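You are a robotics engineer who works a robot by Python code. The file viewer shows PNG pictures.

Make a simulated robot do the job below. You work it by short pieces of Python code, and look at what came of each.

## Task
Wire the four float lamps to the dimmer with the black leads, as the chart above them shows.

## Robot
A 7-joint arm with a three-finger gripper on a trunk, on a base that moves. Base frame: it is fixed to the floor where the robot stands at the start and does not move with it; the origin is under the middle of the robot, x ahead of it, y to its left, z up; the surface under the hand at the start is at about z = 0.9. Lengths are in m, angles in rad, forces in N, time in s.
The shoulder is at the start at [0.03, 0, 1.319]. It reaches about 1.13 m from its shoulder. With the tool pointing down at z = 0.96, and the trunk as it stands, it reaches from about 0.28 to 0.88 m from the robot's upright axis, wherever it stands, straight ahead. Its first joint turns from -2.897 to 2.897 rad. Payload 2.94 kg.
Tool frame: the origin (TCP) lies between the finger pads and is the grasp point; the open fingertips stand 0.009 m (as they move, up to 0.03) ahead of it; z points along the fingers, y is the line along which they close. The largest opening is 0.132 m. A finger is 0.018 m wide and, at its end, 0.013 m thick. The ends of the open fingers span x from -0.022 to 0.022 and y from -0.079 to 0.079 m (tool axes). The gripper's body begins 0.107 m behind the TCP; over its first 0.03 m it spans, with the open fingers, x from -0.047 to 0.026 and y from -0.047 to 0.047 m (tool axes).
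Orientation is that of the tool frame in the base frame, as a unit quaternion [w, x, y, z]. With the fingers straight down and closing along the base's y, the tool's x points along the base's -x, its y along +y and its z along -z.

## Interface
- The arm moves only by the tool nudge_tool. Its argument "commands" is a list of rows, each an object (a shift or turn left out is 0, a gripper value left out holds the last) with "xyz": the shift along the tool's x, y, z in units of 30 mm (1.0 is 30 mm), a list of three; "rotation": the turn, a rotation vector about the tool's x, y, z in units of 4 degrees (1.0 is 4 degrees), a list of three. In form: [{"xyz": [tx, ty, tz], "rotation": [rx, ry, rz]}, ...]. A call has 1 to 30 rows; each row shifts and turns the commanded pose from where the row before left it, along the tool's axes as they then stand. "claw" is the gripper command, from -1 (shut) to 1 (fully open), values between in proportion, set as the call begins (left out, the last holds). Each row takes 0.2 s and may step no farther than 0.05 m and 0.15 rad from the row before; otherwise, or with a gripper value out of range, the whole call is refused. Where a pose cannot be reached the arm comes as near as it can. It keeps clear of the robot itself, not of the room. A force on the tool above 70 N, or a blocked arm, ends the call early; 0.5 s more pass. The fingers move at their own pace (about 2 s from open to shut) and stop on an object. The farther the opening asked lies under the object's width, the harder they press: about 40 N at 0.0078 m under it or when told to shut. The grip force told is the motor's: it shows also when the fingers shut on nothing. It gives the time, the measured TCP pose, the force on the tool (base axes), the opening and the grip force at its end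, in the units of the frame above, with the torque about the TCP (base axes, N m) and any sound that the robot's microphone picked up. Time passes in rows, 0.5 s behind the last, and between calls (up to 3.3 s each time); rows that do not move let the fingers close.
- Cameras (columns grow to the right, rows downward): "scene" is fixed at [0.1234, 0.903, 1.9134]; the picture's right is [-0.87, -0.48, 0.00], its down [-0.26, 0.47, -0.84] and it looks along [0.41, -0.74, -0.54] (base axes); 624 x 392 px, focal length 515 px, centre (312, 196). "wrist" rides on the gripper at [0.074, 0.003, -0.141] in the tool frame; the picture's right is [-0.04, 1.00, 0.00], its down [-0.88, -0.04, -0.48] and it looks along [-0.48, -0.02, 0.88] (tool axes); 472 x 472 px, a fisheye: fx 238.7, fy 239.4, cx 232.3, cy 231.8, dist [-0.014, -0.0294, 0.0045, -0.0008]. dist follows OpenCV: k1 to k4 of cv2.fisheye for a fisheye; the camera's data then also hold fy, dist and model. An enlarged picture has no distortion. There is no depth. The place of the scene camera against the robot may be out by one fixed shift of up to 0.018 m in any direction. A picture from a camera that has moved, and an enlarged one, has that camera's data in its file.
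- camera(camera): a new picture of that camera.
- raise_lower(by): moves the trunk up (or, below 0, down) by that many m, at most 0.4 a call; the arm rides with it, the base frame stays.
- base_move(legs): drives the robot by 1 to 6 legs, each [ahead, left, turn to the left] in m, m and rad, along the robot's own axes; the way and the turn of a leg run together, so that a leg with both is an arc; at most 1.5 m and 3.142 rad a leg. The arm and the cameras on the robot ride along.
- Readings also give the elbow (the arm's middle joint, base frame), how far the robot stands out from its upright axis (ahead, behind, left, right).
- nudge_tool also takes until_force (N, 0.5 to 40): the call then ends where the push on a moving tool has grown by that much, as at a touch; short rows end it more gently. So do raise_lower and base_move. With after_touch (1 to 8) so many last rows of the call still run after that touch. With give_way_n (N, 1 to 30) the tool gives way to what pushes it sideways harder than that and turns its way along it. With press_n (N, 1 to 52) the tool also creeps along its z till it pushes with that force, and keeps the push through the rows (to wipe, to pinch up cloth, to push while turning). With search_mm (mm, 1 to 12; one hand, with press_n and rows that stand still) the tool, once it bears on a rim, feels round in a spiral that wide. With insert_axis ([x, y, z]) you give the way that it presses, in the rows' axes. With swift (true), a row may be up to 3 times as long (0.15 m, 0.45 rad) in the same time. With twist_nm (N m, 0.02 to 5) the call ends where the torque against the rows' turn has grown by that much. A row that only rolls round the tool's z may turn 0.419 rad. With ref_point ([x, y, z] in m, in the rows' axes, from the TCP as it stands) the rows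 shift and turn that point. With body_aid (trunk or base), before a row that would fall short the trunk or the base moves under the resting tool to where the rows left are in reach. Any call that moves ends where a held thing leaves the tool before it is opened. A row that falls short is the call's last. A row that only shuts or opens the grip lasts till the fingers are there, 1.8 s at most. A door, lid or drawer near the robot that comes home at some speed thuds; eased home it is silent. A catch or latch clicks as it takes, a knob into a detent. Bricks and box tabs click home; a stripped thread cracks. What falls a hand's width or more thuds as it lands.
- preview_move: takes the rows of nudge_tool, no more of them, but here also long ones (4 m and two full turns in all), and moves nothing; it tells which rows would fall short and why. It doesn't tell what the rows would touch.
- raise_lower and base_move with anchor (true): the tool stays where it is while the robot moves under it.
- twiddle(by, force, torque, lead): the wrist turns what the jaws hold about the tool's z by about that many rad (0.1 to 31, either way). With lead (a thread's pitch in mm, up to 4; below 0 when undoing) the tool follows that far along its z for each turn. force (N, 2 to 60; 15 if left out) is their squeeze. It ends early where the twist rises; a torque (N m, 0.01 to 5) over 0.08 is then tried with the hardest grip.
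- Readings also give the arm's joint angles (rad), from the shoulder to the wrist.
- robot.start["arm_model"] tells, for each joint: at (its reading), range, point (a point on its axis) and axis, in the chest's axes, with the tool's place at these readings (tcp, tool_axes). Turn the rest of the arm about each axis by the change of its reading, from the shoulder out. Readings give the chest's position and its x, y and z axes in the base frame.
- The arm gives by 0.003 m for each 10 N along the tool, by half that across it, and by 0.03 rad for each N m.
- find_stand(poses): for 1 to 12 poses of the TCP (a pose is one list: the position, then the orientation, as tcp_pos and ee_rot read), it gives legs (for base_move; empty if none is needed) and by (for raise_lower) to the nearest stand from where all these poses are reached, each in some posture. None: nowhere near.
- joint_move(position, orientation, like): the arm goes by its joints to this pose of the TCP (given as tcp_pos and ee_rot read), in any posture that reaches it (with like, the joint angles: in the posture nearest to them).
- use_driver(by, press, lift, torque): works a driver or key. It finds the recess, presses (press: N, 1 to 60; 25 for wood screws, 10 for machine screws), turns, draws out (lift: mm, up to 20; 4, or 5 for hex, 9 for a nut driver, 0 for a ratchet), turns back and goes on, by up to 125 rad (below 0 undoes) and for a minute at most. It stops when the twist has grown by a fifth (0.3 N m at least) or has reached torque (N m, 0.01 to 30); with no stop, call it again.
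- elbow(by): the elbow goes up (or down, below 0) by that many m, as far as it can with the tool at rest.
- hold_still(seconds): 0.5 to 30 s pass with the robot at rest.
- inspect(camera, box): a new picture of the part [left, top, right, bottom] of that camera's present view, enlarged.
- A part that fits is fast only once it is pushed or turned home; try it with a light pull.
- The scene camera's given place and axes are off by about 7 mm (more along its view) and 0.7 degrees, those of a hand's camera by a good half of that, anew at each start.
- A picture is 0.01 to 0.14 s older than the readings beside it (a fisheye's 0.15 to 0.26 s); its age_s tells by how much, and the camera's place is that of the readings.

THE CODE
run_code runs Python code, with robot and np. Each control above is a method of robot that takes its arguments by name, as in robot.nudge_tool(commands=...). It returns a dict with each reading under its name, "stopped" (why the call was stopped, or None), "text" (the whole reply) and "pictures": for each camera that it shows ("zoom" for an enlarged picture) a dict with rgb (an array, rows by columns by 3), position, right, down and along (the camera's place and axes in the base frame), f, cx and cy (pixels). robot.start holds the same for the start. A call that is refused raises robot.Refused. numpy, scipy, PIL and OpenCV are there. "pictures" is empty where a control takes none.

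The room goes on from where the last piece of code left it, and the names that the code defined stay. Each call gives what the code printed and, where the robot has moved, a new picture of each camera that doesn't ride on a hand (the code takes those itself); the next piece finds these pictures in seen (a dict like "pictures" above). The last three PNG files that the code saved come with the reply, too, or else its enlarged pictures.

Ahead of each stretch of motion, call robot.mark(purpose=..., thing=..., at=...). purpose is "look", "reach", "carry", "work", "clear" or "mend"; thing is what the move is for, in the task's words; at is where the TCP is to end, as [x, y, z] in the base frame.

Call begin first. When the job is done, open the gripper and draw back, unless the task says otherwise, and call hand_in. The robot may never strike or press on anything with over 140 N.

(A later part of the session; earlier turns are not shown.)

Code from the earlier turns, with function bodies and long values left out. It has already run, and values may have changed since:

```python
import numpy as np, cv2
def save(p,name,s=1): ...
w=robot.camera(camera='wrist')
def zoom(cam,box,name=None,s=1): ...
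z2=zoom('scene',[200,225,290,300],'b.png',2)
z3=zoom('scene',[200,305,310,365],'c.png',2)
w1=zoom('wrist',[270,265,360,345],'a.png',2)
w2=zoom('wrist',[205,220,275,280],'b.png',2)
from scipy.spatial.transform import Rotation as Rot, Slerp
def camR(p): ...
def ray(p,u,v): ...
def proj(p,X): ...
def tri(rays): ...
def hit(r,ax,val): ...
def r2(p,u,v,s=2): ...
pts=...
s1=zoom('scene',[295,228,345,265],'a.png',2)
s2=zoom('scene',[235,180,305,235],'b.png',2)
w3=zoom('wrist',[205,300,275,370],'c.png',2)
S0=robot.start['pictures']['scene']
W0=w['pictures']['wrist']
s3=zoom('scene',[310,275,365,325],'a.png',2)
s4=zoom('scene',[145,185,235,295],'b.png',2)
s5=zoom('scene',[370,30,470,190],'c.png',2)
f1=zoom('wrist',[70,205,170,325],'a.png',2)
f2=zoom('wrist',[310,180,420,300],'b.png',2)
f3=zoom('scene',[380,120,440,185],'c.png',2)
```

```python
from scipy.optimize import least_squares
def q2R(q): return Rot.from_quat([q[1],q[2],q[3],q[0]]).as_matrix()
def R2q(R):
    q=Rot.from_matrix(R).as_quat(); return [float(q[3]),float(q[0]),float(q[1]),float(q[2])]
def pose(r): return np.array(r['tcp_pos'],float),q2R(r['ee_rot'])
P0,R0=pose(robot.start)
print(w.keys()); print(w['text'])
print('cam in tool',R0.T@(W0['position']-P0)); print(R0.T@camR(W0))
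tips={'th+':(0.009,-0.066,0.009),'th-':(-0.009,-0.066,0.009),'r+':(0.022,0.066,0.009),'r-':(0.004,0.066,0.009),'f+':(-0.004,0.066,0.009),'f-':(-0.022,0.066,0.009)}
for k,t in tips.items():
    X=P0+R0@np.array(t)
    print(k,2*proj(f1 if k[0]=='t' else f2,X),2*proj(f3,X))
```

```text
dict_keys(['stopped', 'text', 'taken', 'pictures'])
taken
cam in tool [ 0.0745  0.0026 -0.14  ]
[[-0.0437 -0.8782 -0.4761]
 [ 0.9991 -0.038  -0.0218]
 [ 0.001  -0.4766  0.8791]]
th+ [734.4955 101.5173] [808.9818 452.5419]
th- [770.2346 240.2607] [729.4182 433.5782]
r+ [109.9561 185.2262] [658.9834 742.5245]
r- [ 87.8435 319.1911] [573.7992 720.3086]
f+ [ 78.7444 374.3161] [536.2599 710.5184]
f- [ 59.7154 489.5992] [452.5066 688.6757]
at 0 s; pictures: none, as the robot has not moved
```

```python
CT=np.array([0.0742,0.0026,-0.1405]); CR=R0.T@camR(W0)
OBS=[]  # (kind,pic,u,v,name or ('tool',xyz),pose)
def meta(p): return {k:v for k,v in p.items() if k!='rgb'}
def kind(p): return 's' if abs(p['position'][1]-0.903)<1e-3 else 'w'
def ob(p,u,v,name,s=2,ps=None,sig=1.0): OBS.append((meta(p),u/s,v/s,name,ps,sig))
CAL=dict(s=np.zeros(6),w=np.zeros(6))
def cor(p,cal=None):
    cal=cal or CAL
    k=kind(p); c=cal[k]; R=camR(p); q=dict(p)
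    q['position']=p['position']+R@c[:3]
    R2=R@Rot.from_rotvec(c[3:]).as_matrix()
    q['right'],q['down'],q['along']=R2.T
    return q
for k,(a_,b_) in pts.items():
    sg=3 if k.startswith('box') else 1
    ob(z2,*a_,k,sig=sg); ob(w1,*b_,k,sig=sg)
ob(s2,459,575,'bl');ob(w1,234,577,'bl');ob(s2,908,250,'re');ob(w3,393,291,'re');ob(s4,554,656,'gr')
ob(s1,795,306,'A1r',sig=2);ob(w2,247,450,'A1r',sig=2);ob(s1,602,620,'A2r',sig=2);ob(w2,663,388,'A2r',sig=2)
ob(s1,512,237,'A1t',sig=2);ob(w2,290,642,'A1t',sig=2);ob(s1,307,546,'A2t',sig=2);ob(w2,692,585,'A2t',sig=2)
ob(s3,802,556,'D2t',sig=2);ob(f2,91,79,'D2t',sig=2);ob(z3,1142,521,'C2t',sig=2);ob(f2,476,182,'C2t',sig=2);ob(z3,769,554,'C1t',sig=2);ob(f2,540,321,'C1t',sig=2)
ob(f2,176,701,'d1',sig=2);ob(f2,80,697,'d2',sig=2)
ps0=(P0,R0)
for k,uv in {'th+':(723,118),'th-':(762,261)}.items(): ob(f1,*uv,np.array(tips[k]),ps=ps0,sig=12)
for k,uv in {'r+':(134,189),'r-':(113,328),'f+':(103,382),'f-':(82,501)}.items(): ob(f2,*uv,np.array(tips[k]),ps=ps0,sig=12)
for k,uv in {'th+':(768,414),'th-':(688,395)}.items(): ob(f3,*uv,np.array(tips[k]),ps=ps0,sig=2)
SOCK=['d1','d2','d3','d4','gr','or','bl','re']
def sockets(g):
    x,y,yaw,zd,sd,du,dv,zl,sl=g
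    n=np.array([np.cos(yaw),np.sin(yaw),0]); l=np.array([-np.sin(yaw),np.cos(yaw),0]); o=np.array([x,y,0]); Z=np.array([0,0,1.])
    out={}
    for i,k in enumerate(SOCK[:4]): out[k]=o+l*sd*(1.5-i)+Z*zd
    for i,k in enumerate(SOCK[4:]): out[k]=o+n*du+l*(dv+sl*(1.5-i))+Z*zl
    return out
G=np.array([0.815,0,-0.098,0.93,0.048,0.034,0,1.05,0.15]); LM={}
EXTRA=[]
def BA(verbose=True):
    global G,LM
    names=sorted({o[3] for o in OBS if isinstance(o[3],str) and o[3] not in SOCK})
    init=[LM[n] if n in LM else tri([ray(cor(o[0]),o[1],o[2]) for o in OBS if isinstance(o[3],str) and o[3]==n])[0] for n in names]
    x0=np.concatenate([CAL['s'],CAL['w'],G,np.ravel(init)])
    pre=[(kind(o[0]),np.array(o[0]['position']),camR(o[0]),np.linalg.solve(camR(o[0]),ray(o[0],o[1],o[2])[1])) for o in OBS]
    def unpack(x):
        L=sockets(x[12:21]); L.update({n:x[21+3*i:24+3*i] for i,n in enumerate(names)}); return dict(s=x[:6],w=x[6:12]),L
    def res(x,rep=False):
        cal,L=unpack(x); r=[]; dR={k:Rot.from_rotvec(cal[k][3:]).as_matrix() for k in 'sw'}; out=[]
        for o,(k,pos,R,dc) in zip(OBS,pre):
            X=L[o[3]] if isinstance(o[3],str) else o[4][0]+o[4][1]@o[3]
            oo=pos+R@cal[k][:3]; d=R@dR[k]@dc
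            dist=np.linalg.norm(X-oo); e=np.cross(X-oo,d)
            sg=o[5]*(0.0002*dist if k=='s' else 0.0005*dist)
            if k=='w' and isinstance(o[3],str): sg=np.hypot(sg,0.0004)
            r+=list(e/sg); out.append((k,o[3] if isinstance(o[3],str) else 'tool',round(1000*np.linalg.norm(e),2)))
        r+=list(cal['s'][:3]/0.012)+list(cal['s'][3:]/0.008)+list(cal['w'][:3]/0.003)+list(cal['w'][3:]/0.005)
        for f in EXTRA: r+=list(np.atleast_1d(f(L,x[12:21])))
        return out if rep else np.array(r)
    s=least_squares(res,x0,x_scale=1e-3,loss='soft_l1',f_scale=2)
    cal,L=unpack(s.x); CAL.update(cal); G=s.x[12:21]; LM=L
    if verbose:
        cov=np.linalg.inv(s.jac.T@s.jac); sd=np.sqrt(np.diag(cov))
        print('s',CAL['s'],'\nw',CAL['w'],sd[6:12],'\nG',G,'\n ',sd[12:21]); print([(a,b,float(c)) for a,b,c in res(s.x,True) if c>0.5])
BA()
for k,v in LM.items(): print(k,v)
```

```text
s [ 0.0099  0.019  -0.0021  0.0075 -0.0011 -0.0012] 
w [-0.0008 -0.001   0.0049  0.0045 -0.0007  0.0051] [0.0008 0.0009 0.0009 0.0045 0.0038 0.0033] 
G [ 0.8101 -0.0036 -0.1065  0.9248  0.0479  0.0342  0.0002  1.0448  0.15  ] 
  [0.0038 0.0023 0.0042 0.004  0.0004 0.0007 0.0004 0.0031 0.0012]
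[]
d1 [0.8178 0.0679 0.9248]
d2 [0.8127 0.0202 0.9248]
d3 [ 0.8076 -0.0274  0.9248]
d4 [ 0.8025 -0.0751  0.9248]
gr [0.8681 0.2166 1.0448]
or [0.8521 0.0675 1.0448]
bl [ 0.8362 -0.0817  1.0448]
re [ 0.8202 -0.2308  1.0448]
A1r [ 0.6953 -0.251   0.904 ]
A1t [ 0.7405 -0.2455  0.9038]
A2r [ 0.6852 -0.1717  0.9043]
A2t [ 0.7307 -0.1662  0.9039]
C1t [0.6254 0.2025 0.9042]
C2t [0.5593 0.1557 0.9047]
D2t [ 0.5079 -0.0117  0.9062]
box_tbl [0.8884 0.0879 0.9749]
box_tbr [ 0.8679 -0.109   0.9751]
box_tfl [0.8225 0.094  0.9748]
box_tfr [ 0.8016 -0.1014  0.9755]
at 0 s; pictures: none, as the robot has not moved
```

```python
def frame():
    yaw=G[2]; return np.array([G[0],G[1],0]),np.array([np.cos(yaw),np.sin(yaw),0]),np.array([-np.sin(yaw),np.cos(yaw),0])
def tob(X):
    o,n,l=frame(); return np.array([(X-o)@n,(X-o)@l,X[2]])
def hitp(r,p0,nn):
    o,d=r; return o+d*((p0-o)@nn)/(d@nn)
def cr(p,u,v,s=2): return ray(cor(p),u/s,v/s)
o_,n_,l_=frame()
for nm,(u,v,rad) in {'gr':(538,325,183),'or':(860,118,165)}.items():
    X=hitp(cr(s4,u,v),LM[nm],l_); d=np.linalg.norm(X-cor(s4)['position'])
    a_=np.arccos(cr(s4,u,v)[1]@cr(s4,u+rad,v)[1]); print(nm,tob(X),d*np.sin(a_))
print('green tri',tob(tri([cr(s4,538,325),cr(W0,827,696)])[0]))
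print('wall',tob(LM['box_tbl']),tob(LM['box_tbr']),tob(LM['box_tfl']),tob(LM['box_tfr']))
for uv in [(487,640),(590,570),(604,667),(510,732)]: print('cube',tob(hitp(cr(s4,*uv),LM['gr'],n_)))
# plug size from side view s3 (D1)
zz=0.9045
pp=[hit(cr(s3,*uv),2,zz) for uv in [(698,228),(650,233),(494,247),(437,252)]]
print('pin,body,relief',[np.linalg.norm(pp[i]-pp[i+1]) for i in range(3)])
d=np.linalg.norm(pp[1]-cor(s3)['position']); 
ang=lambda p,a,b: np.arccos(cr(p,*a)[1]@cr(p,*b)[1])
print('dia',d*ang(s3,(568,203),(575,278)),'pin',d*ang(s3,(670,218),(672,244)),'cable',d*ang(s3,(200,273),(201,295)))
print('counter',tob(tri([cr(S0,374,216,1),cr(W0,352,449)])[0]),tri([cr(S0,374,216,1),cr(W0,352,449)])[0])
print('shelf',tob(hit(cr(W0,406,289),2,0.897)),tob(hit(cr(W0,850,357),2,0.897)))
# hand outline in the plane y_tool=0
for nm,uv in dict(cam_top=(773,360),cam_out=(804,386),cam_bot=(765,430),cam_in=(728,403),box_t=(505,357),box_b=(502,420),wr_l=(543,240),wr_r=(703,230),ball_l=(545,115),ball_t=(640,37)).items():
    print(nm,R0.T@(hitp(cr(s5,*uv),P0,R0[:,1])-P0))
h1=zoom('scene',[390,70,460,130],'a.png',2)
```

```text
gr [0.0117 0.2251 1.1965] 0.057915369224309426
or [0.0119 0.0751 1.1969] 0.057542963583686026
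green tri [0.0106 0.2257 1.1963]
wall [0.0681 0.0993 0.9749] [ 0.0686 -0.0986  0.9751] [0.0019 0.0984 0.9748] [ 0.0019 -0.0982  0.9755]
cube [0.0342 0.2508 1.0701]
cube [0.0342 0.2041 1.0689]
cube [0.0342 0.2051 1.0251]
cube [0.0342 0.2486 1.0268]
pin,body,relief [np.float64(0.00874347511177124), np.float64(0.028227114082845894), np.float64(0.010279243004358531)]
dia 0.0132419225075273 pin 0.004583099565670575 cable 0.0038698831202460737
counter [-0.1937 -0.3548  0.9923] [ 0.5799 -0.3358  0.9923]
shelf [-0.3417 -0.3132  0.897 ] [-0.3415  0.3125  0.897 ]
cam_top [ 0.0784  0.     -0.1697]
cam_out [ 0.0945  0.     -0.16  ]
cam_bot [ 0.0796  0.     -0.1347]
cam_in [ 0.0603  0.     -0.1445]
box_t [-0.0524  0.     -0.1457]
box_b [-0.051   0.     -0.1125]
wr_l [-0.0387  0.     -0.2077]
wr_r [ 0.0375 -0.     -0.2255]
ball_l [-0.0436  0.     -0.2671]
ball_t [-0.0025  0.     -0.3085]
at 0 s; pictures: a.png
```

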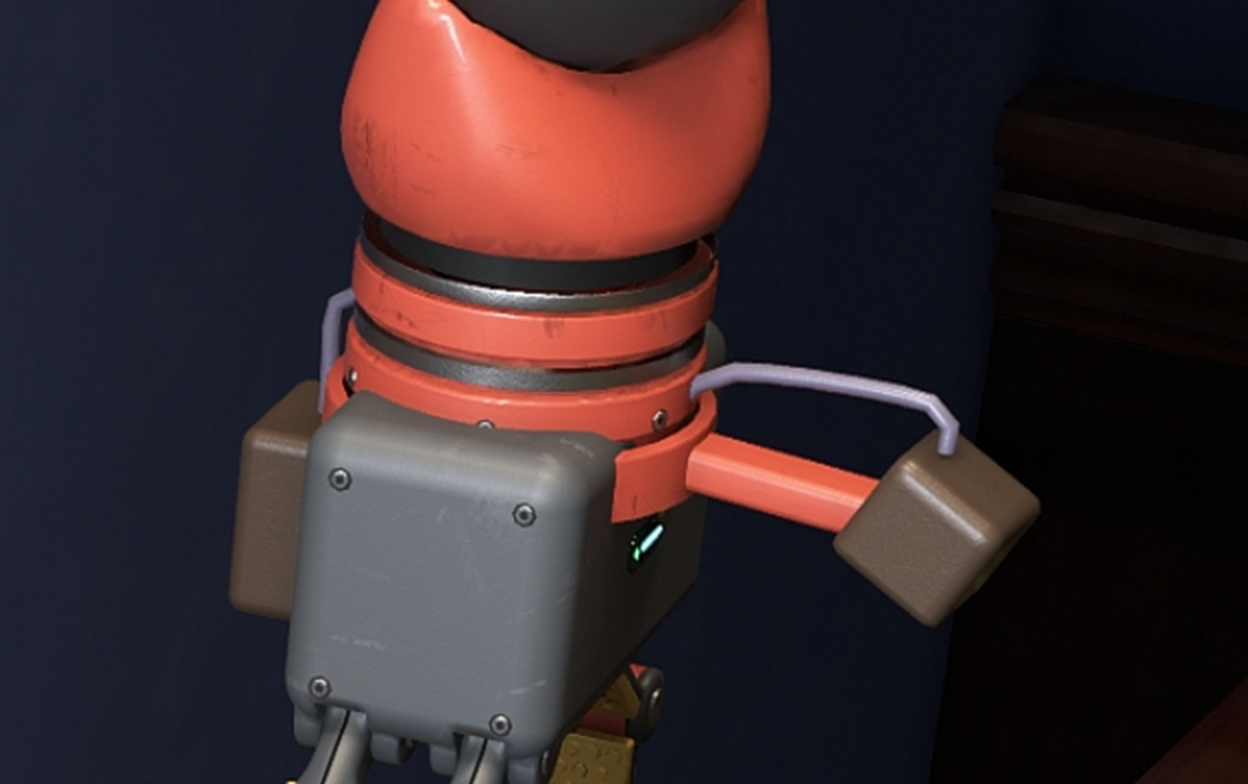

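```python
for nm,uv in dict(box_nt=(243,437),box_nb=(230,606),box_ft=(305,381)).items():
    print(nm,R0.T@(hitp(cr(h1,*uv),P0+R0[:,0]*-0.047,R0[:,0])-P0))
for nm,uv in dict(b1=(310,440),b2=(288,700),b3=(575,480),b4=(548,755)).items():
    print(nm,R0.T@(hitp(cr(h1,*uv),P0+R0[:,1]*0.045,R0[:,1])-P0))
D=np.radians; Z=np.array([0,0,1.]); TIP=0.03
def Fr(yaw,roll=0,pitch=0): return Rot.from_euler('ZYX',[yaw,pitch,roll]).as_matrix()
def Tl(th): 
    s,c=np.sin(th),np.cos(th); return np.array([[-c,0,s],[0,1,0],[-s,0,-c]])
def gpose(face,yaw,th,roll=0,a0=-0.0225,h0=-0.002):
    F=Fr(yaw,roll); R=F@Tl(th); return face+F@np.array([a0,0,h0])-R[:,2]*TIP,R
keys=[gpose(LM[k],G[2],D(8),D(55)) for k in ['d1','d4']]+[gpose(LM[k],G[2],D(12),D(87)) for k in SOCK[4:]]
keys+=[gpose(np.array([0.512,-0.008,0.905]),D(-138),D(12)),gpose(np.array([0.56,0.15,0.905]),D(129),D(12)),gpose(np.array([0.795,0.228,0.905]),D(62),D(4),D(-10))]
r=robot.find_stand(poses=[list(map(float,p))+R2q(R) for p,R in keys]); print(r['text'])
for uv in [(363,420),(362,300),(368,150),(383,5)]: print('counter edge',hit(cr(W0,*uv),2,0.985))
AM=robot.start['arm_model']
def fk(q):
    R=np.eye(3);t=np.zeros(3);P=[]
    for i in range(7):
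        p=np.array(AM['point'][i]);a=np.array(AM['axis'][i]);a=a/np.linalg.norm(a)
        P.append(R@p+t); Ri=Rot.from_rotvec(a*(q[i]-AM['at'][i])).as_matrix()
        t=R@(p-Ri@p)+t; R=R@Ri
    return R@np.array(AM['tcp'])+t,R@np.array(AM['tool_axes']).T,P
def ik(p,R,chest,q0):
    lo,hi=np.array(AM['range']).T
    def f(q):
        a,b,_=fk(q); return np.r_[(a+chest-p)*100,Rot.from_matrix(b.T@R).as_rotvec()*30,(q-q0)*0.05]
    s=least_squares(f,np.clip(q0,lo+.01,hi-.01),bounds=(lo,hi)); return s.x,np.linalg.norm(s.fun[:6])
for p,R in keys: print(p,*ik(p,R,np.array([0.125,0,1.3185]),np.array([0,0.5,0.4,1.2,0,0.9,0])))
```

```text
box_nt [-0.047   0.0141 -0.1502]
box_nb [-0.047   0.0128 -0.1164]
box_ft [-0.047  -0.0175 -0.1501]
b1 [-0.0238  0.045  -0.1652]
b2 [-0.0232  0.045  -0.1154]
b3 [ 0.0247  0.045  -0.1673]
b4 [ 0.0258  0.045  -0.1154]
legs: [[0.15, -0.075, 0.0]]
by: -0.1
counter edge [ 0.5513 -0.3217  0.985 ]
counter edge [ 0.4332 -0.3085  0.985 ]
counter edge [ 0.2937 -0.2927  0.985 ]
counter edge [ 0.1292 -0.2753  0.985 ]
[0.7889 0.0482 0.9406] [ 0.2776  0.7246  0.8884  1.0406  1.2549  1.0463 -1.0918] 0.00028897223604646555
[ 0.7736 -0.0949  0.9406] [ 0.5007  0.8547  0.7236  1.0213  1.058   1.1684 -1.0863] 0.0002205228722419129
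[0.8366 0.1925 1.0462] [ 0.1031  0.8413  0.8031  1.0435  1.7402  1.4313 -1.1312] 0.0002765763647347565
[0.8206 0.0434 1.0462] [ 0.3463  0.9014  0.7191  1.0449  1.5201  1.5386 -1.1024] 0.00022286880463252316
[ 0.8047 -0.1057  1.0462] [ 0.5641  1.043   0.5681  0.9555  1.3337  1.6608 -1.0208] 0.0001868365154918348
[ 0.7887 -0.2549  1.0462] [ 0.7438  1.2949  0.3351  0.7432  1.2187  1.8242 -0.8668] 0.00024065900004264837
[0.5334 0.0112 0.9323] [-0.1129  0.1475  1.1     1.5771 -0.2511  0.5047  2.7525] 0.0006521883838484034
[0.5781 0.1277 0.9323] [-0.1797  0.1856  1.1292  1.4204  0.364   0.5406 -2.3971] 0.0005732831254262147
[0.7792 0.2086 0.9325] [-0.3537  0.6563  0.6187  1.3086 -0.2107  0.4    -0.5469] 0.00010888368729932669
at 0 s; pictures: scene
```

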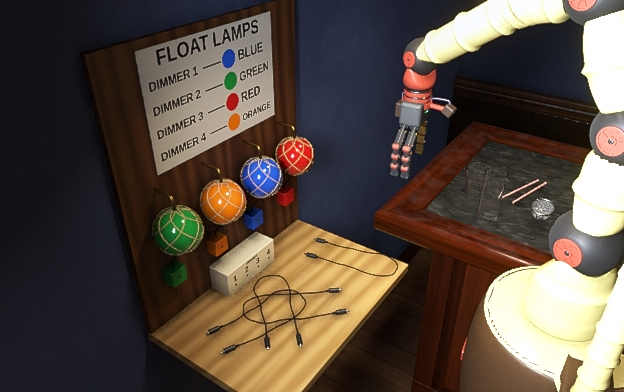

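```python
LAST=robot.start
def show(r):
    print('t',r['t'],'stop',r['stopped'],'tcp',r['tcp_pos'],'F',r['ft_force'],'T',r['wrist_torque'],'w',r['gripper_width'],'g',r['grasp_force'],'q',r['joint angles'])
    ex={k:v for k,v in r.items() if k not in robot.start}
    if ex: print('  extra',ex)
robot.mark(purpose='reach',thing='black leads',at=[0.59,-0.215,1.278])
LAST=robot.base_move(legs=[[0.14,0,0]]); print(LAST['text'])
W1=robot.camera(camera='wrist')['pictures']['wrist']
def wz(X,half=40,name=None,s=2,cam='wrist'):
    p=robot.camera(camera=cam)['pictures'][cam]; u,v=proj(cor(p),X); H,Wd=p['rgb'].shape[:2]
    hx=half*Wd/H
    u=np.clip(u,hx,Wd-hx);v=np.clip(v,half,H-half)
    return zoom(cam,[int(round(u-hx)),int(round(v-half)),int(round(u+hx)),int(round(v+half))],name,s)
def sz(X,half=33,name=None,s=2): return wz(X,half,name,s,'scene')
save(W1,'w.png',2)
g1=wz((LM['d2']+LM['d3'])/2,45,'a.png')
for k in SOCK[:4]: print(k,2*proj(cor(g1),LM[k]))
```

```text
t: 1.9
tcp_pos: [0.5853, -0.2142, 1.2794]
ee_rot: [0.0, 0.0, 1.0, 0.0]
ft_force: [-0.5, -0.6, 0.7]
wrist_torque: [0.0, -0.02, -0.02]
gripper_width: 0.132
grasp_force: 0.1
joint angles: [0.48, -0.04, 0.349, 1.848, 0.002, 0.983, -0.48]
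elbow: [0.2558, -0.0473, 1.7408]
trunk travel left (down, up): [-0.383, 0.157]
robot x, y, heading: [0.1419, 0.0005, 0.001]
stands out: [0.509, 0.279, 0.274, 0.304]
chest position: [0.1411, -0.0003, 1.3174]
chest axes: [[1.0, 0.0, -0.0016], [0.0, 1.0, 0.0003], [0.0016, -0.0003, 1.0]]
d1 [670.289  475.9914]
d2 [500.6398 467.4601]
d3 [330.1672 458.8875]
d4 [158.8653 450.2731]
at 2 s; pictures: scene, w.png, a.png
```

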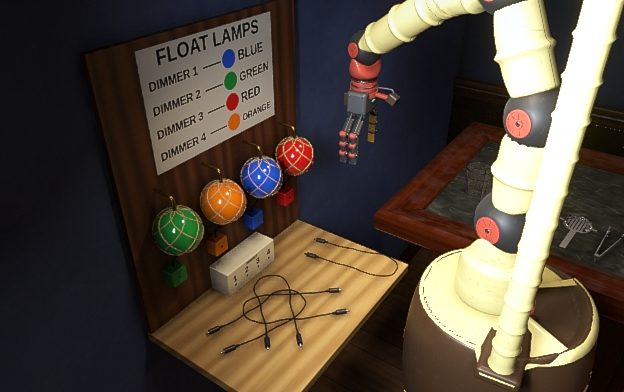

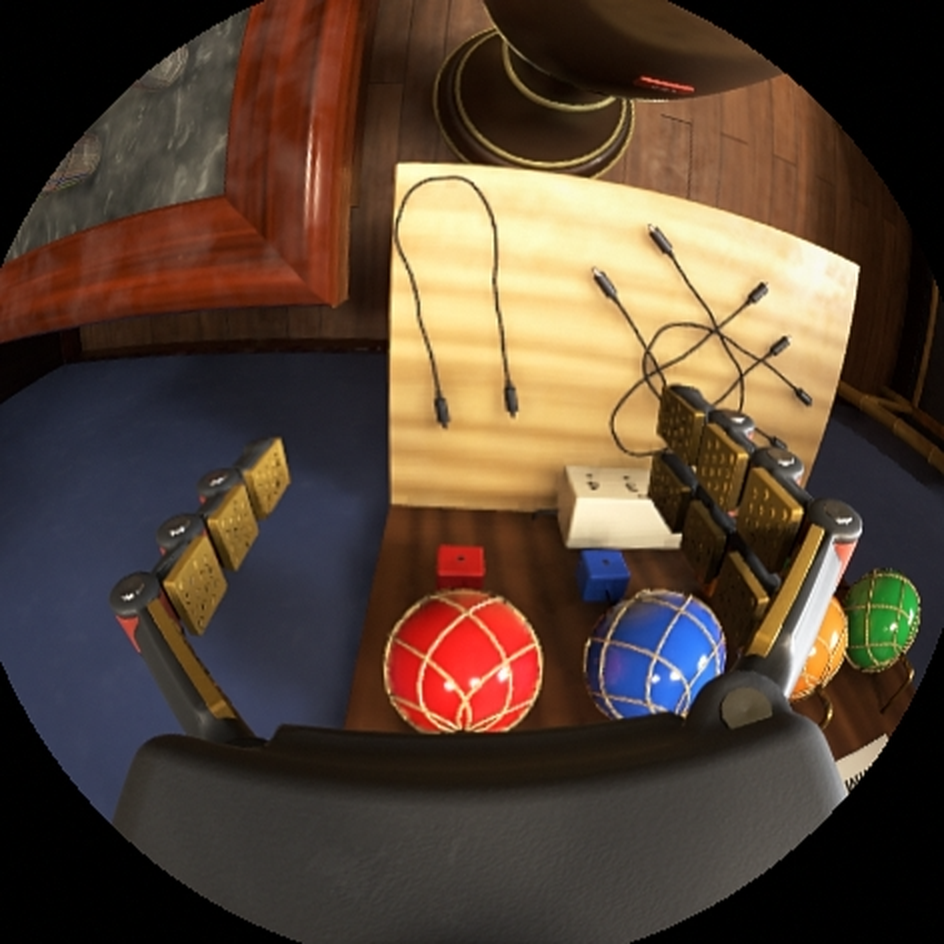

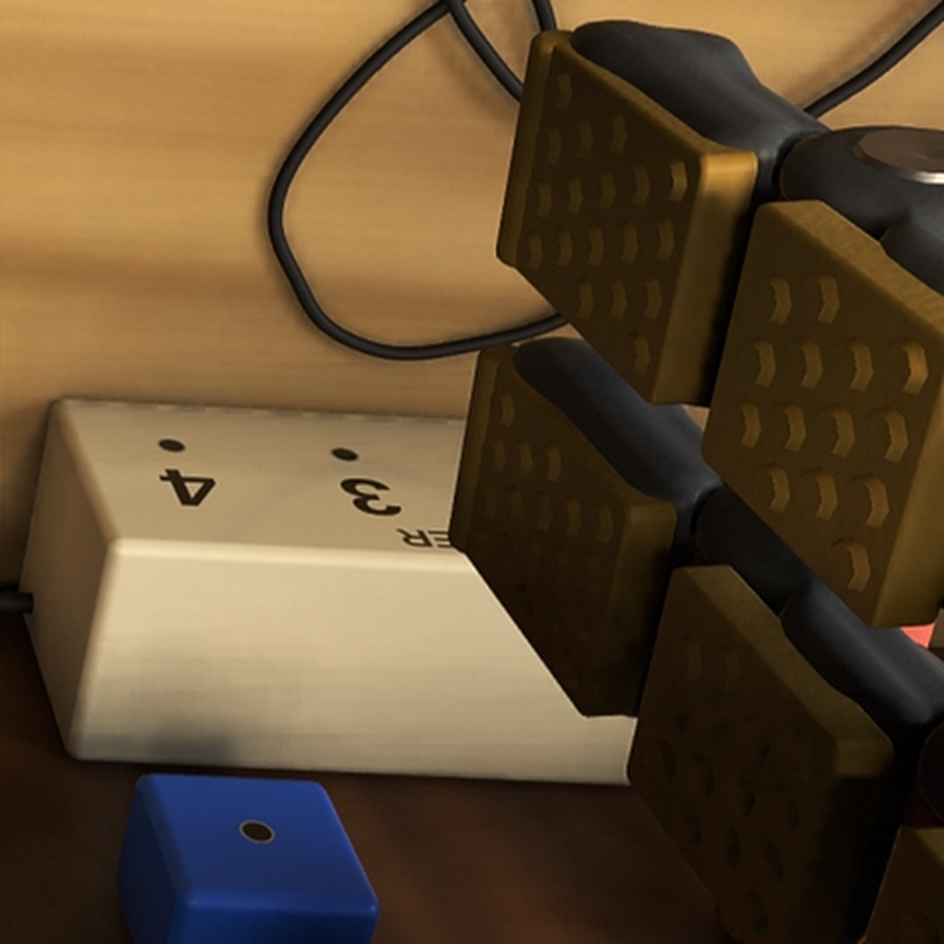

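```python
P1,R1=pose(LAST); print('cam in tool',R1.T@(W1['position']-P1)); print(R1.T@camR(W1))
from scipy.ndimage import map_coordinates, gaussian_filter
from scipy.optimize import minimize
PL=dict(r=0.0065,L=0.028,pin=0.009,pr=0.0022,rel=0.010)
def projN(p,X):
    c=(np.asarray(X)-p['position'])@np.linalg.inv(camR(p)).T
    return np.stack([p['cx']+p['f']*c[:,0]/c[:,2],p['cy']+p['f']*c[:,1]/c[:,2]],1)
def circ(c,a,r,n=40):
    b=np.cross(a,[0.1,0.2,1.]);b/=np.linalg.norm(b);h=np.cross(a,b);t=np.linspace(0,2*np.pi,n,endpoint=False)[:,None]
    return c+r*(np.cos(t)*b+np.sin(t)*h)
def plug_parts(face,a,pl=None):
    q=pl or PL
    return [np.vstack([circ(face,a,q['r']),circ(face-a*q['L'],a,q['r'])]),
            np.vstack([circ(face-a*q['L'],a,0.0037),circ(face-a*(q['L']+q['rel']),a,0.0025)]),
            np.vstack([circ(face,a,q['pr'])]+[circ(face+a*(q['pin']-q['pr']+q['pr']*np.sin(t)),a,q['pr']*np.cos(t)) for t in (0,.5,1.,1.5)])]
def sil(p,face,a,pl=None,ss=3,parts=(0,1,2)):
    H,Wd=p['rgb'].shape[:2]; m=np.zeros((H*ss,Wd*ss),np.uint8)
    pp=plug_parts(face,a,pl)
    for i in parts:
        uv=(projN(p,pp[i])*ss-0.5)*16
        cv2.fillConvexPoly(m,cv2.convexHull(uv.round().astype(np.int32)),255,8,4)
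    return cv2.resize(m,(Wd,H),interpolation=cv2.INTER_AREA)/255.
def grey(p):
    im=cv2.GaussianBlur(p['rgb'].astype(np.float32),(0,0),0.7)
    dd=im[...,0]-im[...,2]
    return np.clip((24-dd)/10,-1,1)
def overlay(p,face,a,name=None,s=2,extra=(),crop=None):
    q=cor(p); im=cv2.resize(p['rgb'],None,fx=s,fy=s,interpolation=cv2.INTER_CUBIC)
    im=(255*(im/255.)**0.75).astype(np.uint8)
    if face is not None:
      for P in plug_parts(face,a):
        cv2.polylines(im,[cv2.convexHull(((projN(q,P)*s-.5)*16).astype(np.int32))],True,(0,255,255),1,cv2.LINE_AA,4)
    for P in extra:
        uv=(projN(q,np.atleast_2d(P))*s-.5)
        if len(uv)==1: cv2.drawMarker(im,tuple(int(round(x)) for x in uv[0]),(255,0,255),cv2.MARKER_CROSS,12,1)
        else: cv2.polylines(im,[(uv*16).astype(np.int32)],False,(255,0,255),1,cv2.LINE_AA,4)
    if crop:
        c=(proj(q,face-a*0.014)*s).astype(int); im=np.pad(im,((crop,crop),(crop,crop),(0,0)))[c[1]:c[1]+2*crop,c[0]:c[0]+2*crop]
    if name: save(im,name)
    return im
def ydir(y,pit=0): return np.array([np.cos(y)*np.cos(pit),np.sin(y)*np.cos(pit),np.sin(pit)])
def fitplug(pics,face,yaw,dims=False,freez=False):
    qs=[cor(p) for p in pics]; gs=[grey(p) for p in pics]
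    def un(x):
        pl=dict(PL)
        if dims: pl['r']+=x[4]*2e-4; pl['L']+=x[5]*5e-4
        return face+np.array([x[0],x[1],x[3] if freez else 0])*1e-3,yaw+x[2]*0.03,pl
    def f(x):
        fc,y,pl=un(x); return -sum((sil(q,fc,ydir(y),pl,2,(0,1))*g).sum()/(q['f']/np.linalg.norm(fc-q['position'])*1e-3)**2 for q,g in zip(qs,gs))
    n=6 if dims else (4 if freez else 3); x=np.zeros(n)
    for st in (3,0.7):
        s=minimize(f,x,method='Nelder-Mead',options=dict(initial_simplex=np.vstack([x,x+np.eye(n)*st]),xatol=0.03,fatol=0.05,maxfev=300)); x=s.x
    return un(x)+(s.fun,)
ZP=0.9045
init={'A1':(s1,(497,234),(795,306)),'A2':(s1,(292,543),(602,620)),'B1':(z3,(63,381),(255,294)),'B2':(z3,(237,596),(440,508)),'C1':(z3,(770,562),(755,394)),'C2':(z3,(1143,529),(1105,354)),'D1':(s3,(698,227),(437,252)),'D2':(s3,(813,555),(542,600))}
PLUG={}; ims=[]
for k,(p,t,rr) in init.items():
    T=hit(cr(p,*t),2,ZP);Rr=hit(cr(p,*rr),2,ZP);a=(T-Rr)/np.linalg.norm(T-Rr)
    fc=(T+Rr)/2+a*0.0145; pic=sz(fc-a*0.014,30)
    fc,y,pl,sc=fitplug([pic],fc,np.arctan2(a[1],a[0]),dims=True); PLUG[k]=(fc,y); print(k,fc,np.degrees(y).round(1),round(pl['r'],5),round(pl['L'],5),round(sc))
    ims.append(overlay(pic,fc,ydir(y),s=3,crop=190))
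save(np.vstack([np.hstack(ims[:4]),np.hstack(ims[4:])]),'a.png')
```

```text
cam in tool [ 0.0729  0.0041 -0.1411]
[[-0.0434 -0.8789 -0.4749]
 [ 0.999  -0.0379 -0.021 ]
 [ 0.0004 -0.4754  0.8798]]
A1 [ 0.7331 -0.2449  0.9045] 6.7 0.00669 0.0279 -434
A2 [ 0.723  -0.1658  0.9045] 6.8 0.00657 0.02835 -432
B1 [0.7848 0.2306 0.9045] 63.6 0.00736 0.02992 -518
B2 [0.7132 0.2601 0.9045] 59.6 0.00726 0.02951 -501
C1 [0.6294 0.1971 0.9045] 127.4 0.00635 0.02877 -401
C2 [0.5643 0.1496 0.9045] 129.6 0.00632 0.02868 -398
D1 [ 0.5671 -0.0714  0.9045] -143.3 0.00646 0.02763 -423
D2 [ 0.5136 -0.0077  0.9045] -138.3 0.00649 0.02785 -434
at 2 s; pictures: a.png
```

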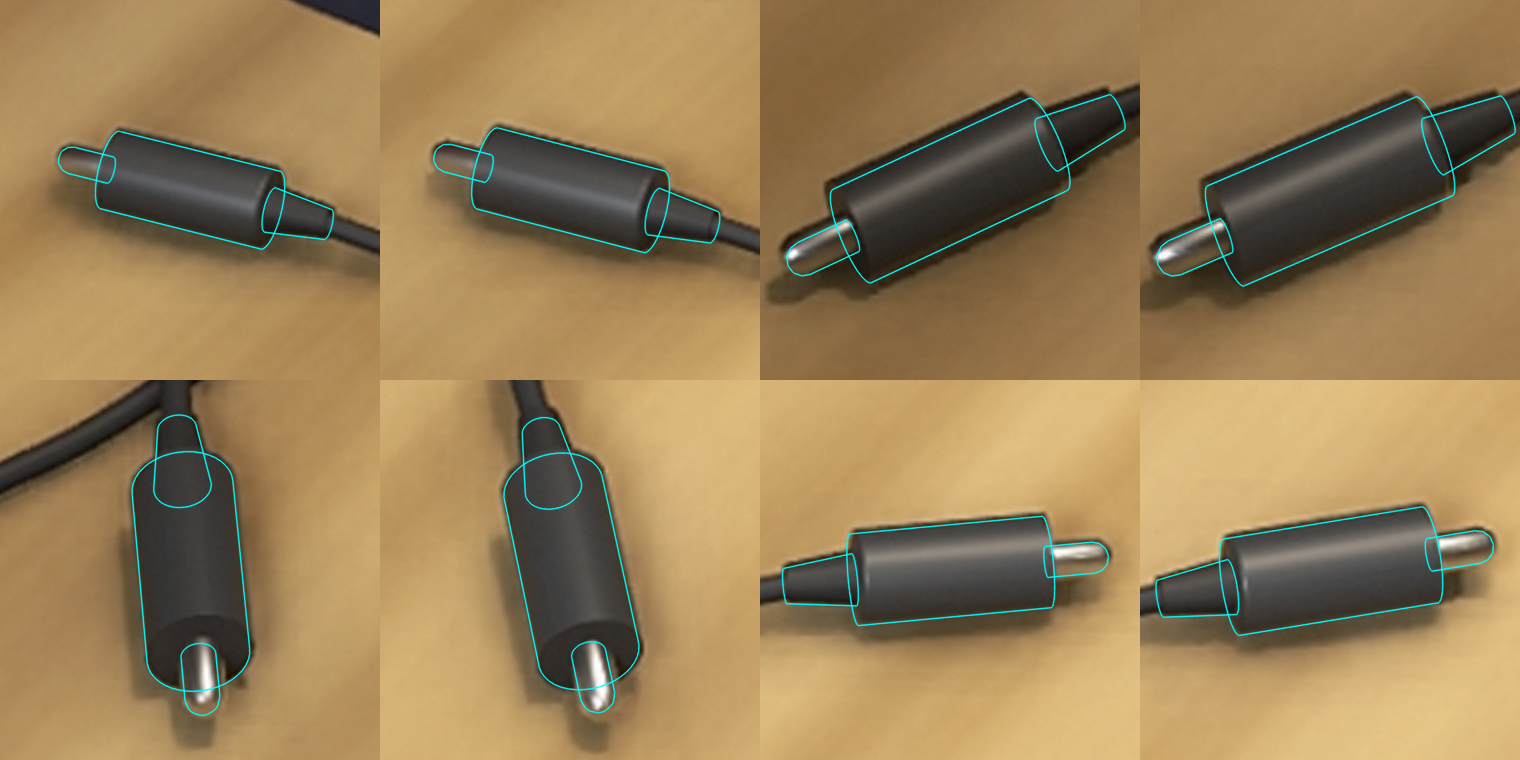

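```python
def grey(p):
    im=cv2.GaussianBlur(p['rgb'].astype(np.float32),(0,0),0.7)
    dd=(im[...,0]-im[...,2])/(im[...,0]+im[...,2]+12)
    return np.clip((0.27-dd)/0.1,-1,1)
def blob(p,uv,rad):
    g=p['rgb'].astype(np.float32).max(2); g=cv2.GaussianBlur(g,(0,0),0.7)
    yy,xx=np.mgrid[:g.shape[0],:g.shape[1]]; xx=xx+.5; yy=yy+.5; c=np.array(uv,float)
    for _ in range(4):
        d=np.hypot(xx-c[0],yy-c[1]); m=d<rad; bg=np.median(g[(d>rad*.8)&(d<rad*1.1)]); lo=g[m].min()
        wgt=np.clip((bg-g)/(bg-lo)*2.5-0.75,0,1)*m; c=np.array([(wgt*xx).sum(),(wgt*yy).sum()])/wgt.sum()
    return c
def obs_sock(p,uv,name,rad=10):
    c=blob(p,np.array(uv)/2,rad); ob(p,*c,name,s=1); return (2*c).round(1)
print(obs_sock(g1,(172,445),'d4'),obs_sock(g1,(344,454),'d3'),obs_sock(g1,(257,831),'bl',13))
g2=wz(LM['re'],40,'a.png'); print(2*proj(cor(g2),LM['re']))
g3=wz(np.array([0.58,0.1,0.905]),45,'b.png')
g4=wz(np.array([0.72,-0.2,0.905]),40,'c.png')
```

```text
[171.7 445.7] [344.8 454.7] [257.1 832.1]
[467.9758 445.7046]
at 2 s; pictures: a.png, b.png, c.png
```

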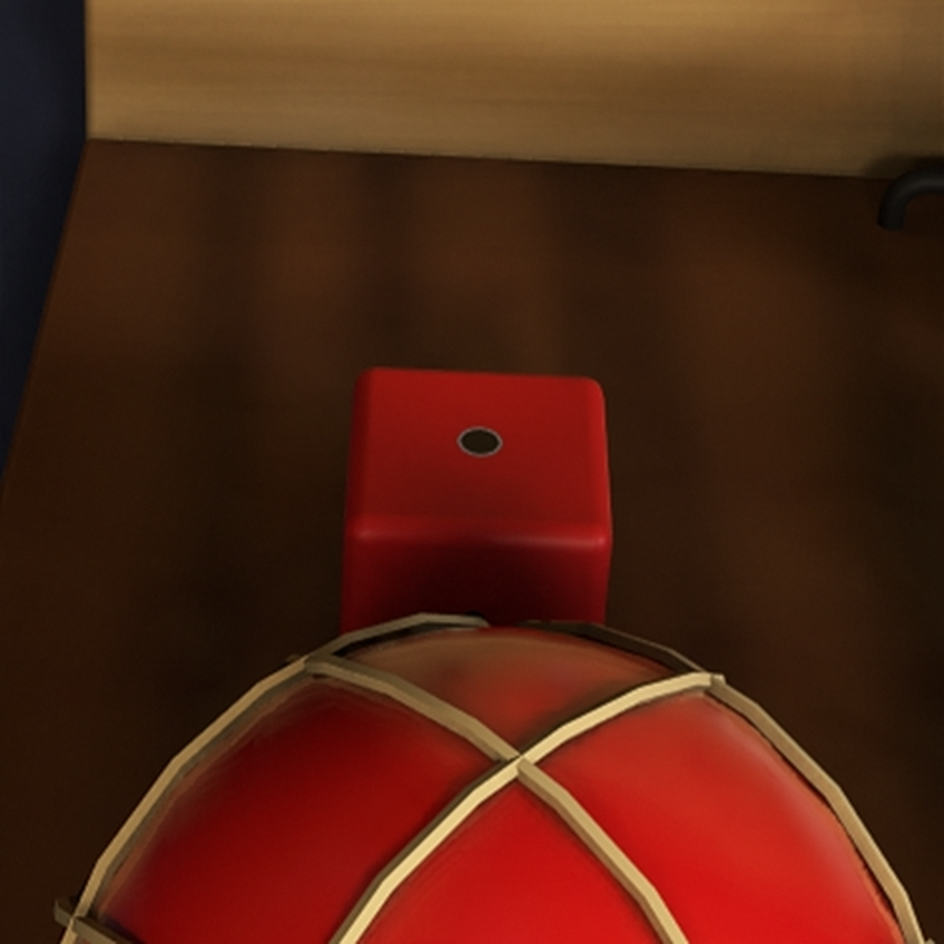

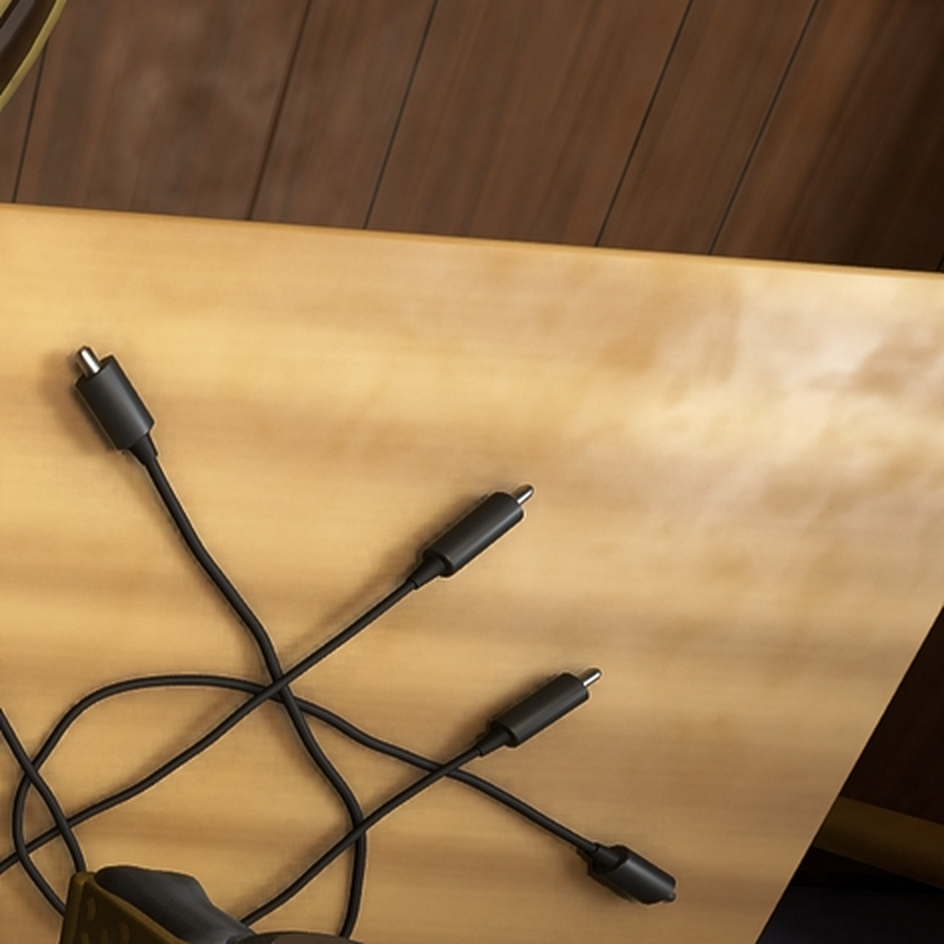

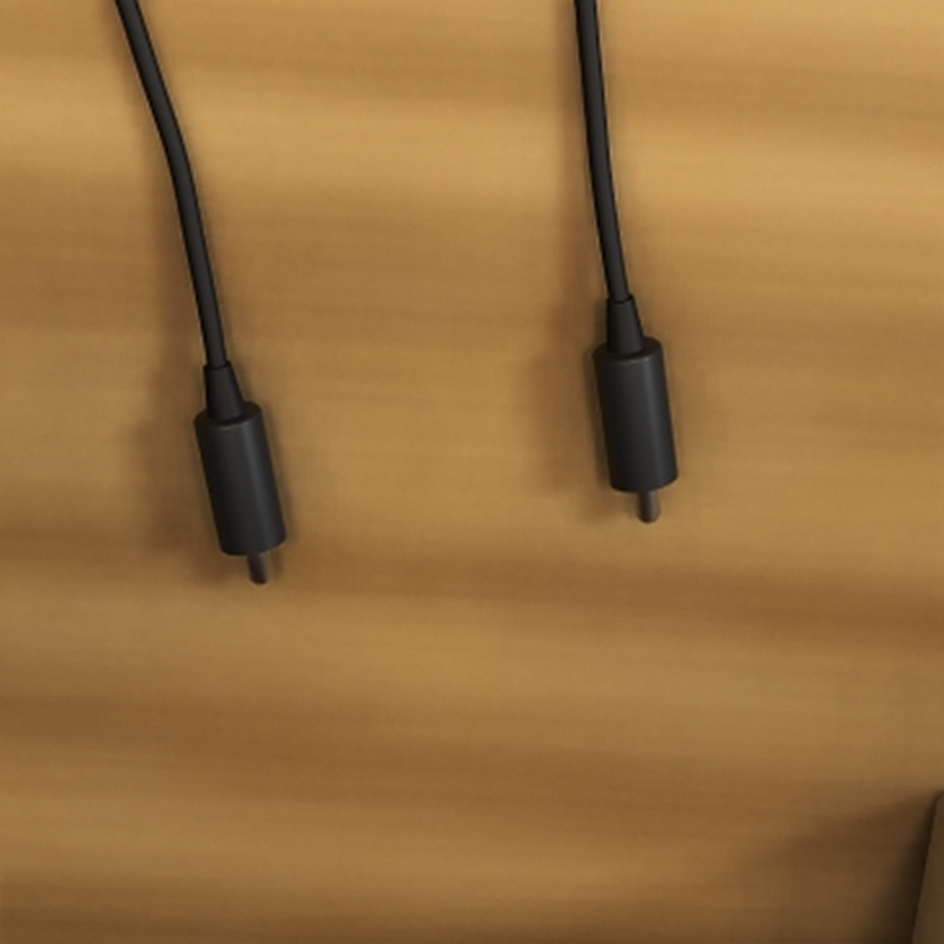

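```python
print(obs_sock(g2,(480,441),'re',16))
ob(g3,85,355,'D2t',sig=2);ob(g3,527,491,'C2t',sig=2);ob(g3,595,674,'C1t',sig=2)
ob(g4,259,574,'A1t',sig=2);ob(g4,648,512,'A2t',sig=2);ob(g4,217,367,'A1r',sig=2);ob(g4,620,299,'A2r',sig=2)
BA()
for k,v in LM.items(): print(k,v)

def path(wps,vmax=0.035,wmax=0.12,blend=0.04,nmin=2):
    """wps: list of (p,R) from the present commanded pose; smooth corners, eased ends"""
    P=np.array([w[0] for w in wps]); Q=Rot.from_matrix([w[1] for w in wps])
    seg=np.array([max(np.linalg.norm(P[i+1]-P[i])/vmax,(Q[i].inv()*Q[i+1]).magnitude()/wmax,1e-3) for i in range(len(P)-1)])
    s=np.r_[0,np.cumsum(seg)]; S=s[-1]; sl=Slerp(s,Q)
    n=int(min(30,max(nmin,np.ceil(S+2) if S>1 else nmin)))
    v=np.minimum(1,np.minimum(np.arange(n)+1,n-np.arange(n))/3.); t=np.cumsum(v)/v.sum()*S
    out=[]
    for x in t:
        h=min(blend/vmax,x,max(S-x,0)); xs=np.clip(x+np.linspace(-h,h,9),0,S)
        out.append((np.array([np.interp(xs,s,P[:,j]).mean() for j in range(3)]),sl(xs).mean().as_matrix()))
    return out
def torows(start,ps):
    rows=[];p,R=start
    for p2,R2 in ps:
        rows.append(dict(xyz=[float(x) for x in R.T@(p2-p)/0.03],rotation=[float(x) for x in Rot.from_matrix(R.T@R2).as_rotvec()/D(4)])); p,R=p2,R2
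    return rows
STILL=dict(xyz=[0,0,0],rotation=[0,0,0])
def claw(wd): return float(2*wd/0.132-1)
CMD=pose(LAST); HIST=[]
def go(wps,width=None,hold=0,preview=False,pk={},**kw):
    global CMD,LAST
    ps=path([CMD]+list(wps),**pk) if wps else []
    rows=torows(CMD,ps)+[STILL]*hold
    if preview:
        print(len(rows),robot.preview_move(commands=rows)['text']); return ps
    if width is not None: kw['claw']=claw(width)
    LAST=robot.nudge_tool(commands=rows,**kw); show(LAST)
    if ps: CMD=ps[-1]
    m=pose(LAST); print('  meas-cmd mm',((m[0]-CMD[0])*1000).round(1),'deg',np.degrees(Rot.from_matrix(m[1]@CMD[1].T).as_rotvec()).round(2))
    HIST.append((CMD,{k:v for k,v in LAST.items() if k!='pictures'}))
    if LAST['stopped']: CMD=m
    return LAST
fc,y=PLUG['C1']; fc=LM['C1t']-ydir(y)*0.0068
gp=gpose(fc,y,D(10)); hov=(gp[0]+Z*0.035,gp[1])
pre=(gp[0]+Z*0.09+np.array([-0.01,-0.02,0]),gp[1])
_=go([pre,hov],preview=True)
```

```text
[479.9 442. ]
s [ 0.0337  0.0269  0.0092  0.0148 -0.0167  0.0007] 
w [-0.0028 -0.0024  0.0059 -0.0059  0.0121 -0.0071] [0.0007 0.0007 0.0008 0.0037 0.0031 0.0022] 
G [ 0.804   0.0009 -0.0941  0.9365  0.0472  0.0326 -0.0003  1.0547  0.1479] 
  [0.0012 0.0015 0.0033 0.0023 0.0002 0.0007 0.0004 0.0021 0.0005]
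[('w', 'C2t', 0.61), ('w', 'C1t', 0.9), ('w', 'd2', 0.54), ('w', 'tool', 1.27), ('w', 'tool', 1.4), ('w', 'tool', 0.86), ('w', 'tool', 0.83), ('w', 'tool', 0.78), ('w', 'd3', 0.65), ('w', 'bl', 0.74), ('w', 'C2t', 0.88), ('w', 'C1t', 0.85)]
d1 [0.8107 0.0715 0.9365]
d2 [0.8063 0.0245 0.9365]
d3 [ 0.8018 -0.0226  0.9365]
d4 [ 0.7974 -0.0696  0.9365]
gr [0.8574 0.2184 1.0547]
or [0.8435 0.0712 1.0547]
bl [ 0.8296 -0.076   1.0547]
re [ 0.8157 -0.2232  1.0547]
A1r [ 0.6945 -0.2445  0.9148]
A1t [ 0.7387 -0.2384  0.9153]
A2r [ 0.6835 -0.1666  0.9148]
A2t [ 0.7281 -0.1604  0.9151]
C1t [0.6192 0.2023 0.9146]
C2t [0.5549 0.1549 0.9137]
D2t [ 0.507  -0.0114  0.9139]
box_tbl [0.8794 0.0921 0.9867]
box_tbr [ 0.8618 -0.1024  0.9866]
box_tfl [0.8146 0.0972 0.9857]
box_tfr [ 0.7966 -0.096   0.9861]
23 every row is in reach
at 2 s; pictures: scene
```

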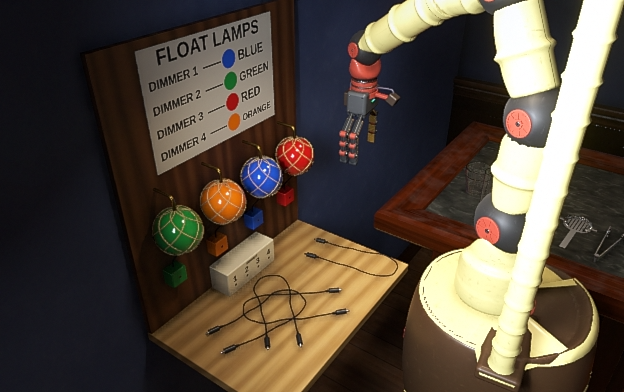

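```python
CT=np.array([0.0738,0.0032,-0.1407]); CR=Rot.from_matrix([R0.T@camR(W0),R1.T@camR(W1)]).mean().as_matrix()
ST={}
def skey(p): return tuple(np.round(p['position'],4))+tuple(np.round(p['along'],4))
def station(r=None,Wp=None):
    r=r or LAST; Wp=Wp or robot.camera(camera='wrist')['pictures']['wrist']
    k=skey(Wp)
    if k not in ST:
        pa,Ra=pose(r); Rb=Rot.from_matrix(camR(Wp)@CR.T).as_matrix(); pb=Wp['position']-Rb@CT
        m=((pa+pb)/2,Rot.from_matrix([Ra,Rb]).mean().as_matrix())
        ST[k]=dict(a=(pa,Ra),b=(pb,Rb),m=m,d=np.zeros(6),cmd=CMD)
    return k
def spose(k,d=None):
    s=ST[k]; d=s['d'] if d is None else d
    return s['m'][0]+d[:3],Rot.from_rotvec(d[3:]).as_matrix()@s['m'][1]
K0=station(robot.start,W0);K1=station(LAST,W1)
def cor(p,cal=None):
    cal=cal or CAL; k=kind(p); c=cal[k]; q=dict(p)
    if k=='w' and skey(p) in ST:
        tp,tR=spose(skey(p)); pos=tp+tR@CT; R=tR@CR
    else: pos=p['position']; R=camR(p)
    q['position']=pos+R@c[:3]; q['right'],q['down'],q['along']=(R@Rot.from_rotvec(c[3:]).as_matrix()).T
    return q
OBS=[(o[0],o[1],o[2],o[3],(K0 if o[4] is not None else None),o[5]) for o in OBS]
def BA(verbose=True):
    global G,LM
    names=sorted({o[3] for o in OBS if isinstance(o[3],str) and o[3] not in SOCK})
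    def ini(n):
        if n in LM: return LM[n]
        rs=[]
        for o in OBS:
            if isinstance(o[3],str) and o[3]==n:
                a,b=ray(cor(o[0]),o[1],o[2])
                if n[0]=='@': tp,tR=spose(o[4]); a,b=tR.T@(a-tp),tR.T@b
                rs.append((a,b))
        return tri(rs)[0]
    ks=sorted({skey(o[0]) for o in OBS if kind(o[0])=='w'}|{o[4] for o in OBS if o[4] is not None})
    x0=np.concatenate([CAL['s'],CAL['w'],G,np.ravel([ini(n) for n in names]),np.ravel([ST[k]['d'] for k in ks])]); b=21+3*len(names)
    pre=[(kind(o[0]),skey(o[0]),np.linalg.solve(camR(o[0]),ray(o[0],o[1],o[2])[1])) for o in OBS]
    def unpack(x):
        L=sockets(x[12:21]); L.update({n:x[21+3*i:24+3*i] for i,n in enumerate(names)}); return dict(s=x[:6],w=x[6:12]),L,{k:x[b+6*i:b+6*i+6] for i,k in enumerate(ks)}
    def res(x,rep=False):
        cal,L,dd=unpack(x); r=[]; out=[]; TP={k:spose(k,dd[k]) for k in ks}
        sR=camR(S0); sc=(S0['position']+sR@cal['s'][:3],sR@Rot.from_rotvec(cal['s'][3:]).as_matrix())
        mp=CT+CR@cal['w'][:3]; mR=CR@Rot.from_rotvec(cal['w'][3:]).as_matrix()
        for o,(k,sk,dc) in zip(OBS,pre):
            X=L[o[3]] if isinstance(o[3],str) else o[3]
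            if o[4] is not None: X=TP[o[4]][0]+TP[o[4]][1]@X
            oo,R=sc if k=='s' else (TP[sk][0]+TP[sk][1]@mp,TP[sk][1]@mR)
            c=R.T@(X-oo); e=(c[:2]/c[2]-dc[:2]/dc[2])*dc[2]
            r+=list(e/(o[5]*(0.0002 if k=='s' else 0.0005))); out.append((k,o[3] if isinstance(o[3],str) else 'tool',round(1000*float(np.linalg.norm(e)*np.linalg.norm(c)),2)))
        r+=list(cal['s'][:3]/0.010)+list(cal['s'][3:]/0.008)+list(cal['w'][:3]/0.003)+list(cal['w'][3:]/0.005)
        for k in ks: r+=list(dd[k][:3]/0.0015)+list(dd[k][3:]/0.0025)
        for f in EXTRA: r+=list(np.atleast_1d(f(L,x[12:21])))
        return out if rep else np.array(r)
    s=least_squares(res,x0,x_scale=1e-3,loss='soft_l1',f_scale=2)
    cal,L,dd=unpack(s.x); CAL.update(cal); G=s.x[12:21]; LM=L
    for k in ks: ST[k]['d']=dd[k]
    if verbose:
        sd=np.sqrt(np.diag(np.linalg.inv(s.jac.T@s.jac)))
        print('s',CAL['s'],'\nw',CAL['w'],sd[6:12],'\nG',G,'\n ',sd[12:21]); print([t for t in res(s.x,True) if t[2]>0.5])
        for k in ST:
            if k in ks: print(' st',ST[k]['m'][0],(ST[k]['d']*1000).round(1),'a-b',((ST[k]['a'][0]-ST[k]['b'][0])*1000).round(1))
EXTRA=[lambda L,g:(np.array([L[n][2] for n in ['A1t','A2t','C1t','C2t','D2t']])-np.mean([L[n][2] for n in ['A1t','A2t','C1t','C2t','D2t']]))/0.0003]
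BA()
for k,v in LM.items(): print(k,v)
```

```text
s [0.0105 0.0208 0.002  0.0097 0.0001 0.0009] 
w [-0.0018 -0.0021  0.0056  0.0022  0.0017  0.0047] [0.0007 0.0007 0.0008 0.0032 0.003  0.0032] 
G [ 0.8067 -0.0031 -0.1078  0.9298  0.0477  0.0338  0.0001  1.049   0.1492] 
  [0.003  0.002  0.0039 0.0031 0.0003 0.0005 0.0002 0.0025 0.0009]
[('s', 'D2t', 0.58)]
 st [ 0.449  -0.2151  1.2776] [-1.2  0.4  1.2  1.  -0.3  0.2] a-b [0.6 0.7 0.7]
 st [ 0.5857 -0.2137  1.2796] [ 1.5 -0.4 -0.8 -0.1  0.6 -0.8] a-b [-0.8 -1.  -0.4]
d1 [0.8144 0.068  0.9298]
d2 [0.8093 0.0206 0.9298]
d3 [ 0.8041 -0.0269  0.9298]
d4 [ 0.799  -0.0743  0.9298]
gr [0.8644 0.2159 1.049 ]
or [0.8484 0.0675 1.049 ]
bl [ 0.8323 -0.0809  1.049 ]
re [ 0.8162 -0.2293  1.049 ]
A1r [ 0.6925 -0.2491  0.909 ]
A1t [ 0.7372 -0.2437  0.909 ]
A2r [ 0.6826 -0.1704  0.9091]
A2t [ 0.7275 -0.1649  0.909 ]
C1t [0.6232 0.2021 0.9089]
C2t [0.5576 0.1553 0.9089]
D2t [ 0.5069 -0.0113  0.9091]
box_tbl [0.8844 0.0879 0.98  ]
box_tbr [ 0.8638 -0.108   0.9801]
box_tfl [0.819  0.094  0.9795]
box_tfr [ 0.7981 -0.1006  0.9801]
at 2 s; pictures: none, as the robot has not moved
```

```python
CMD=spose(K1)
y=PLUG['C1'][1]; fc=LM['C1t']-ydir(y)*0.0068
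gp=gpose(fc,y,D(10)); hov=(gp[0]+Z*0.03,gp[1])
pre=(gp[0]+Z*0.09+np.array([-0.01,-0.02,0]),gp[1])
robot.mark(purpose='reach',thing='black lead for dimmer 1',at=list(map(float,gp[0])))
go([pre,hov],width=0.03)
K2=station(); W2=robot.camera(camera='wrist')['pictures']['wrist']; save(W2,'w.png',2)
e1=wz(fc-ydir(y)*0.014+Z*0.012,55); overlay(e1,fc,ydir(y),'a.png')
e2=sz(fc-ydir(y)*0.014+Z*0.03); overlay(e2,fc,ydir(y),'b.png')
```

```text
t 7.5 stop None tcp [0.6446, 0.174, 0.9662] F [0.1, 0.2, 0.2] T [0.02, 0.0, 0.0] w 0.0307 g 0.1 q [-0.265, 0.403, 0.682, 1.623, 0.333, 0.518, -2.258]
  extra {"joints allow a turn about the tool's z of": [5.236, -0.698]}
  meas-cmd mm [ 0.4 -0.7 -0.3] deg [0.09 0.05 0.17]
at 7 s; pictures: scene, w.png, a.png, b.png
```

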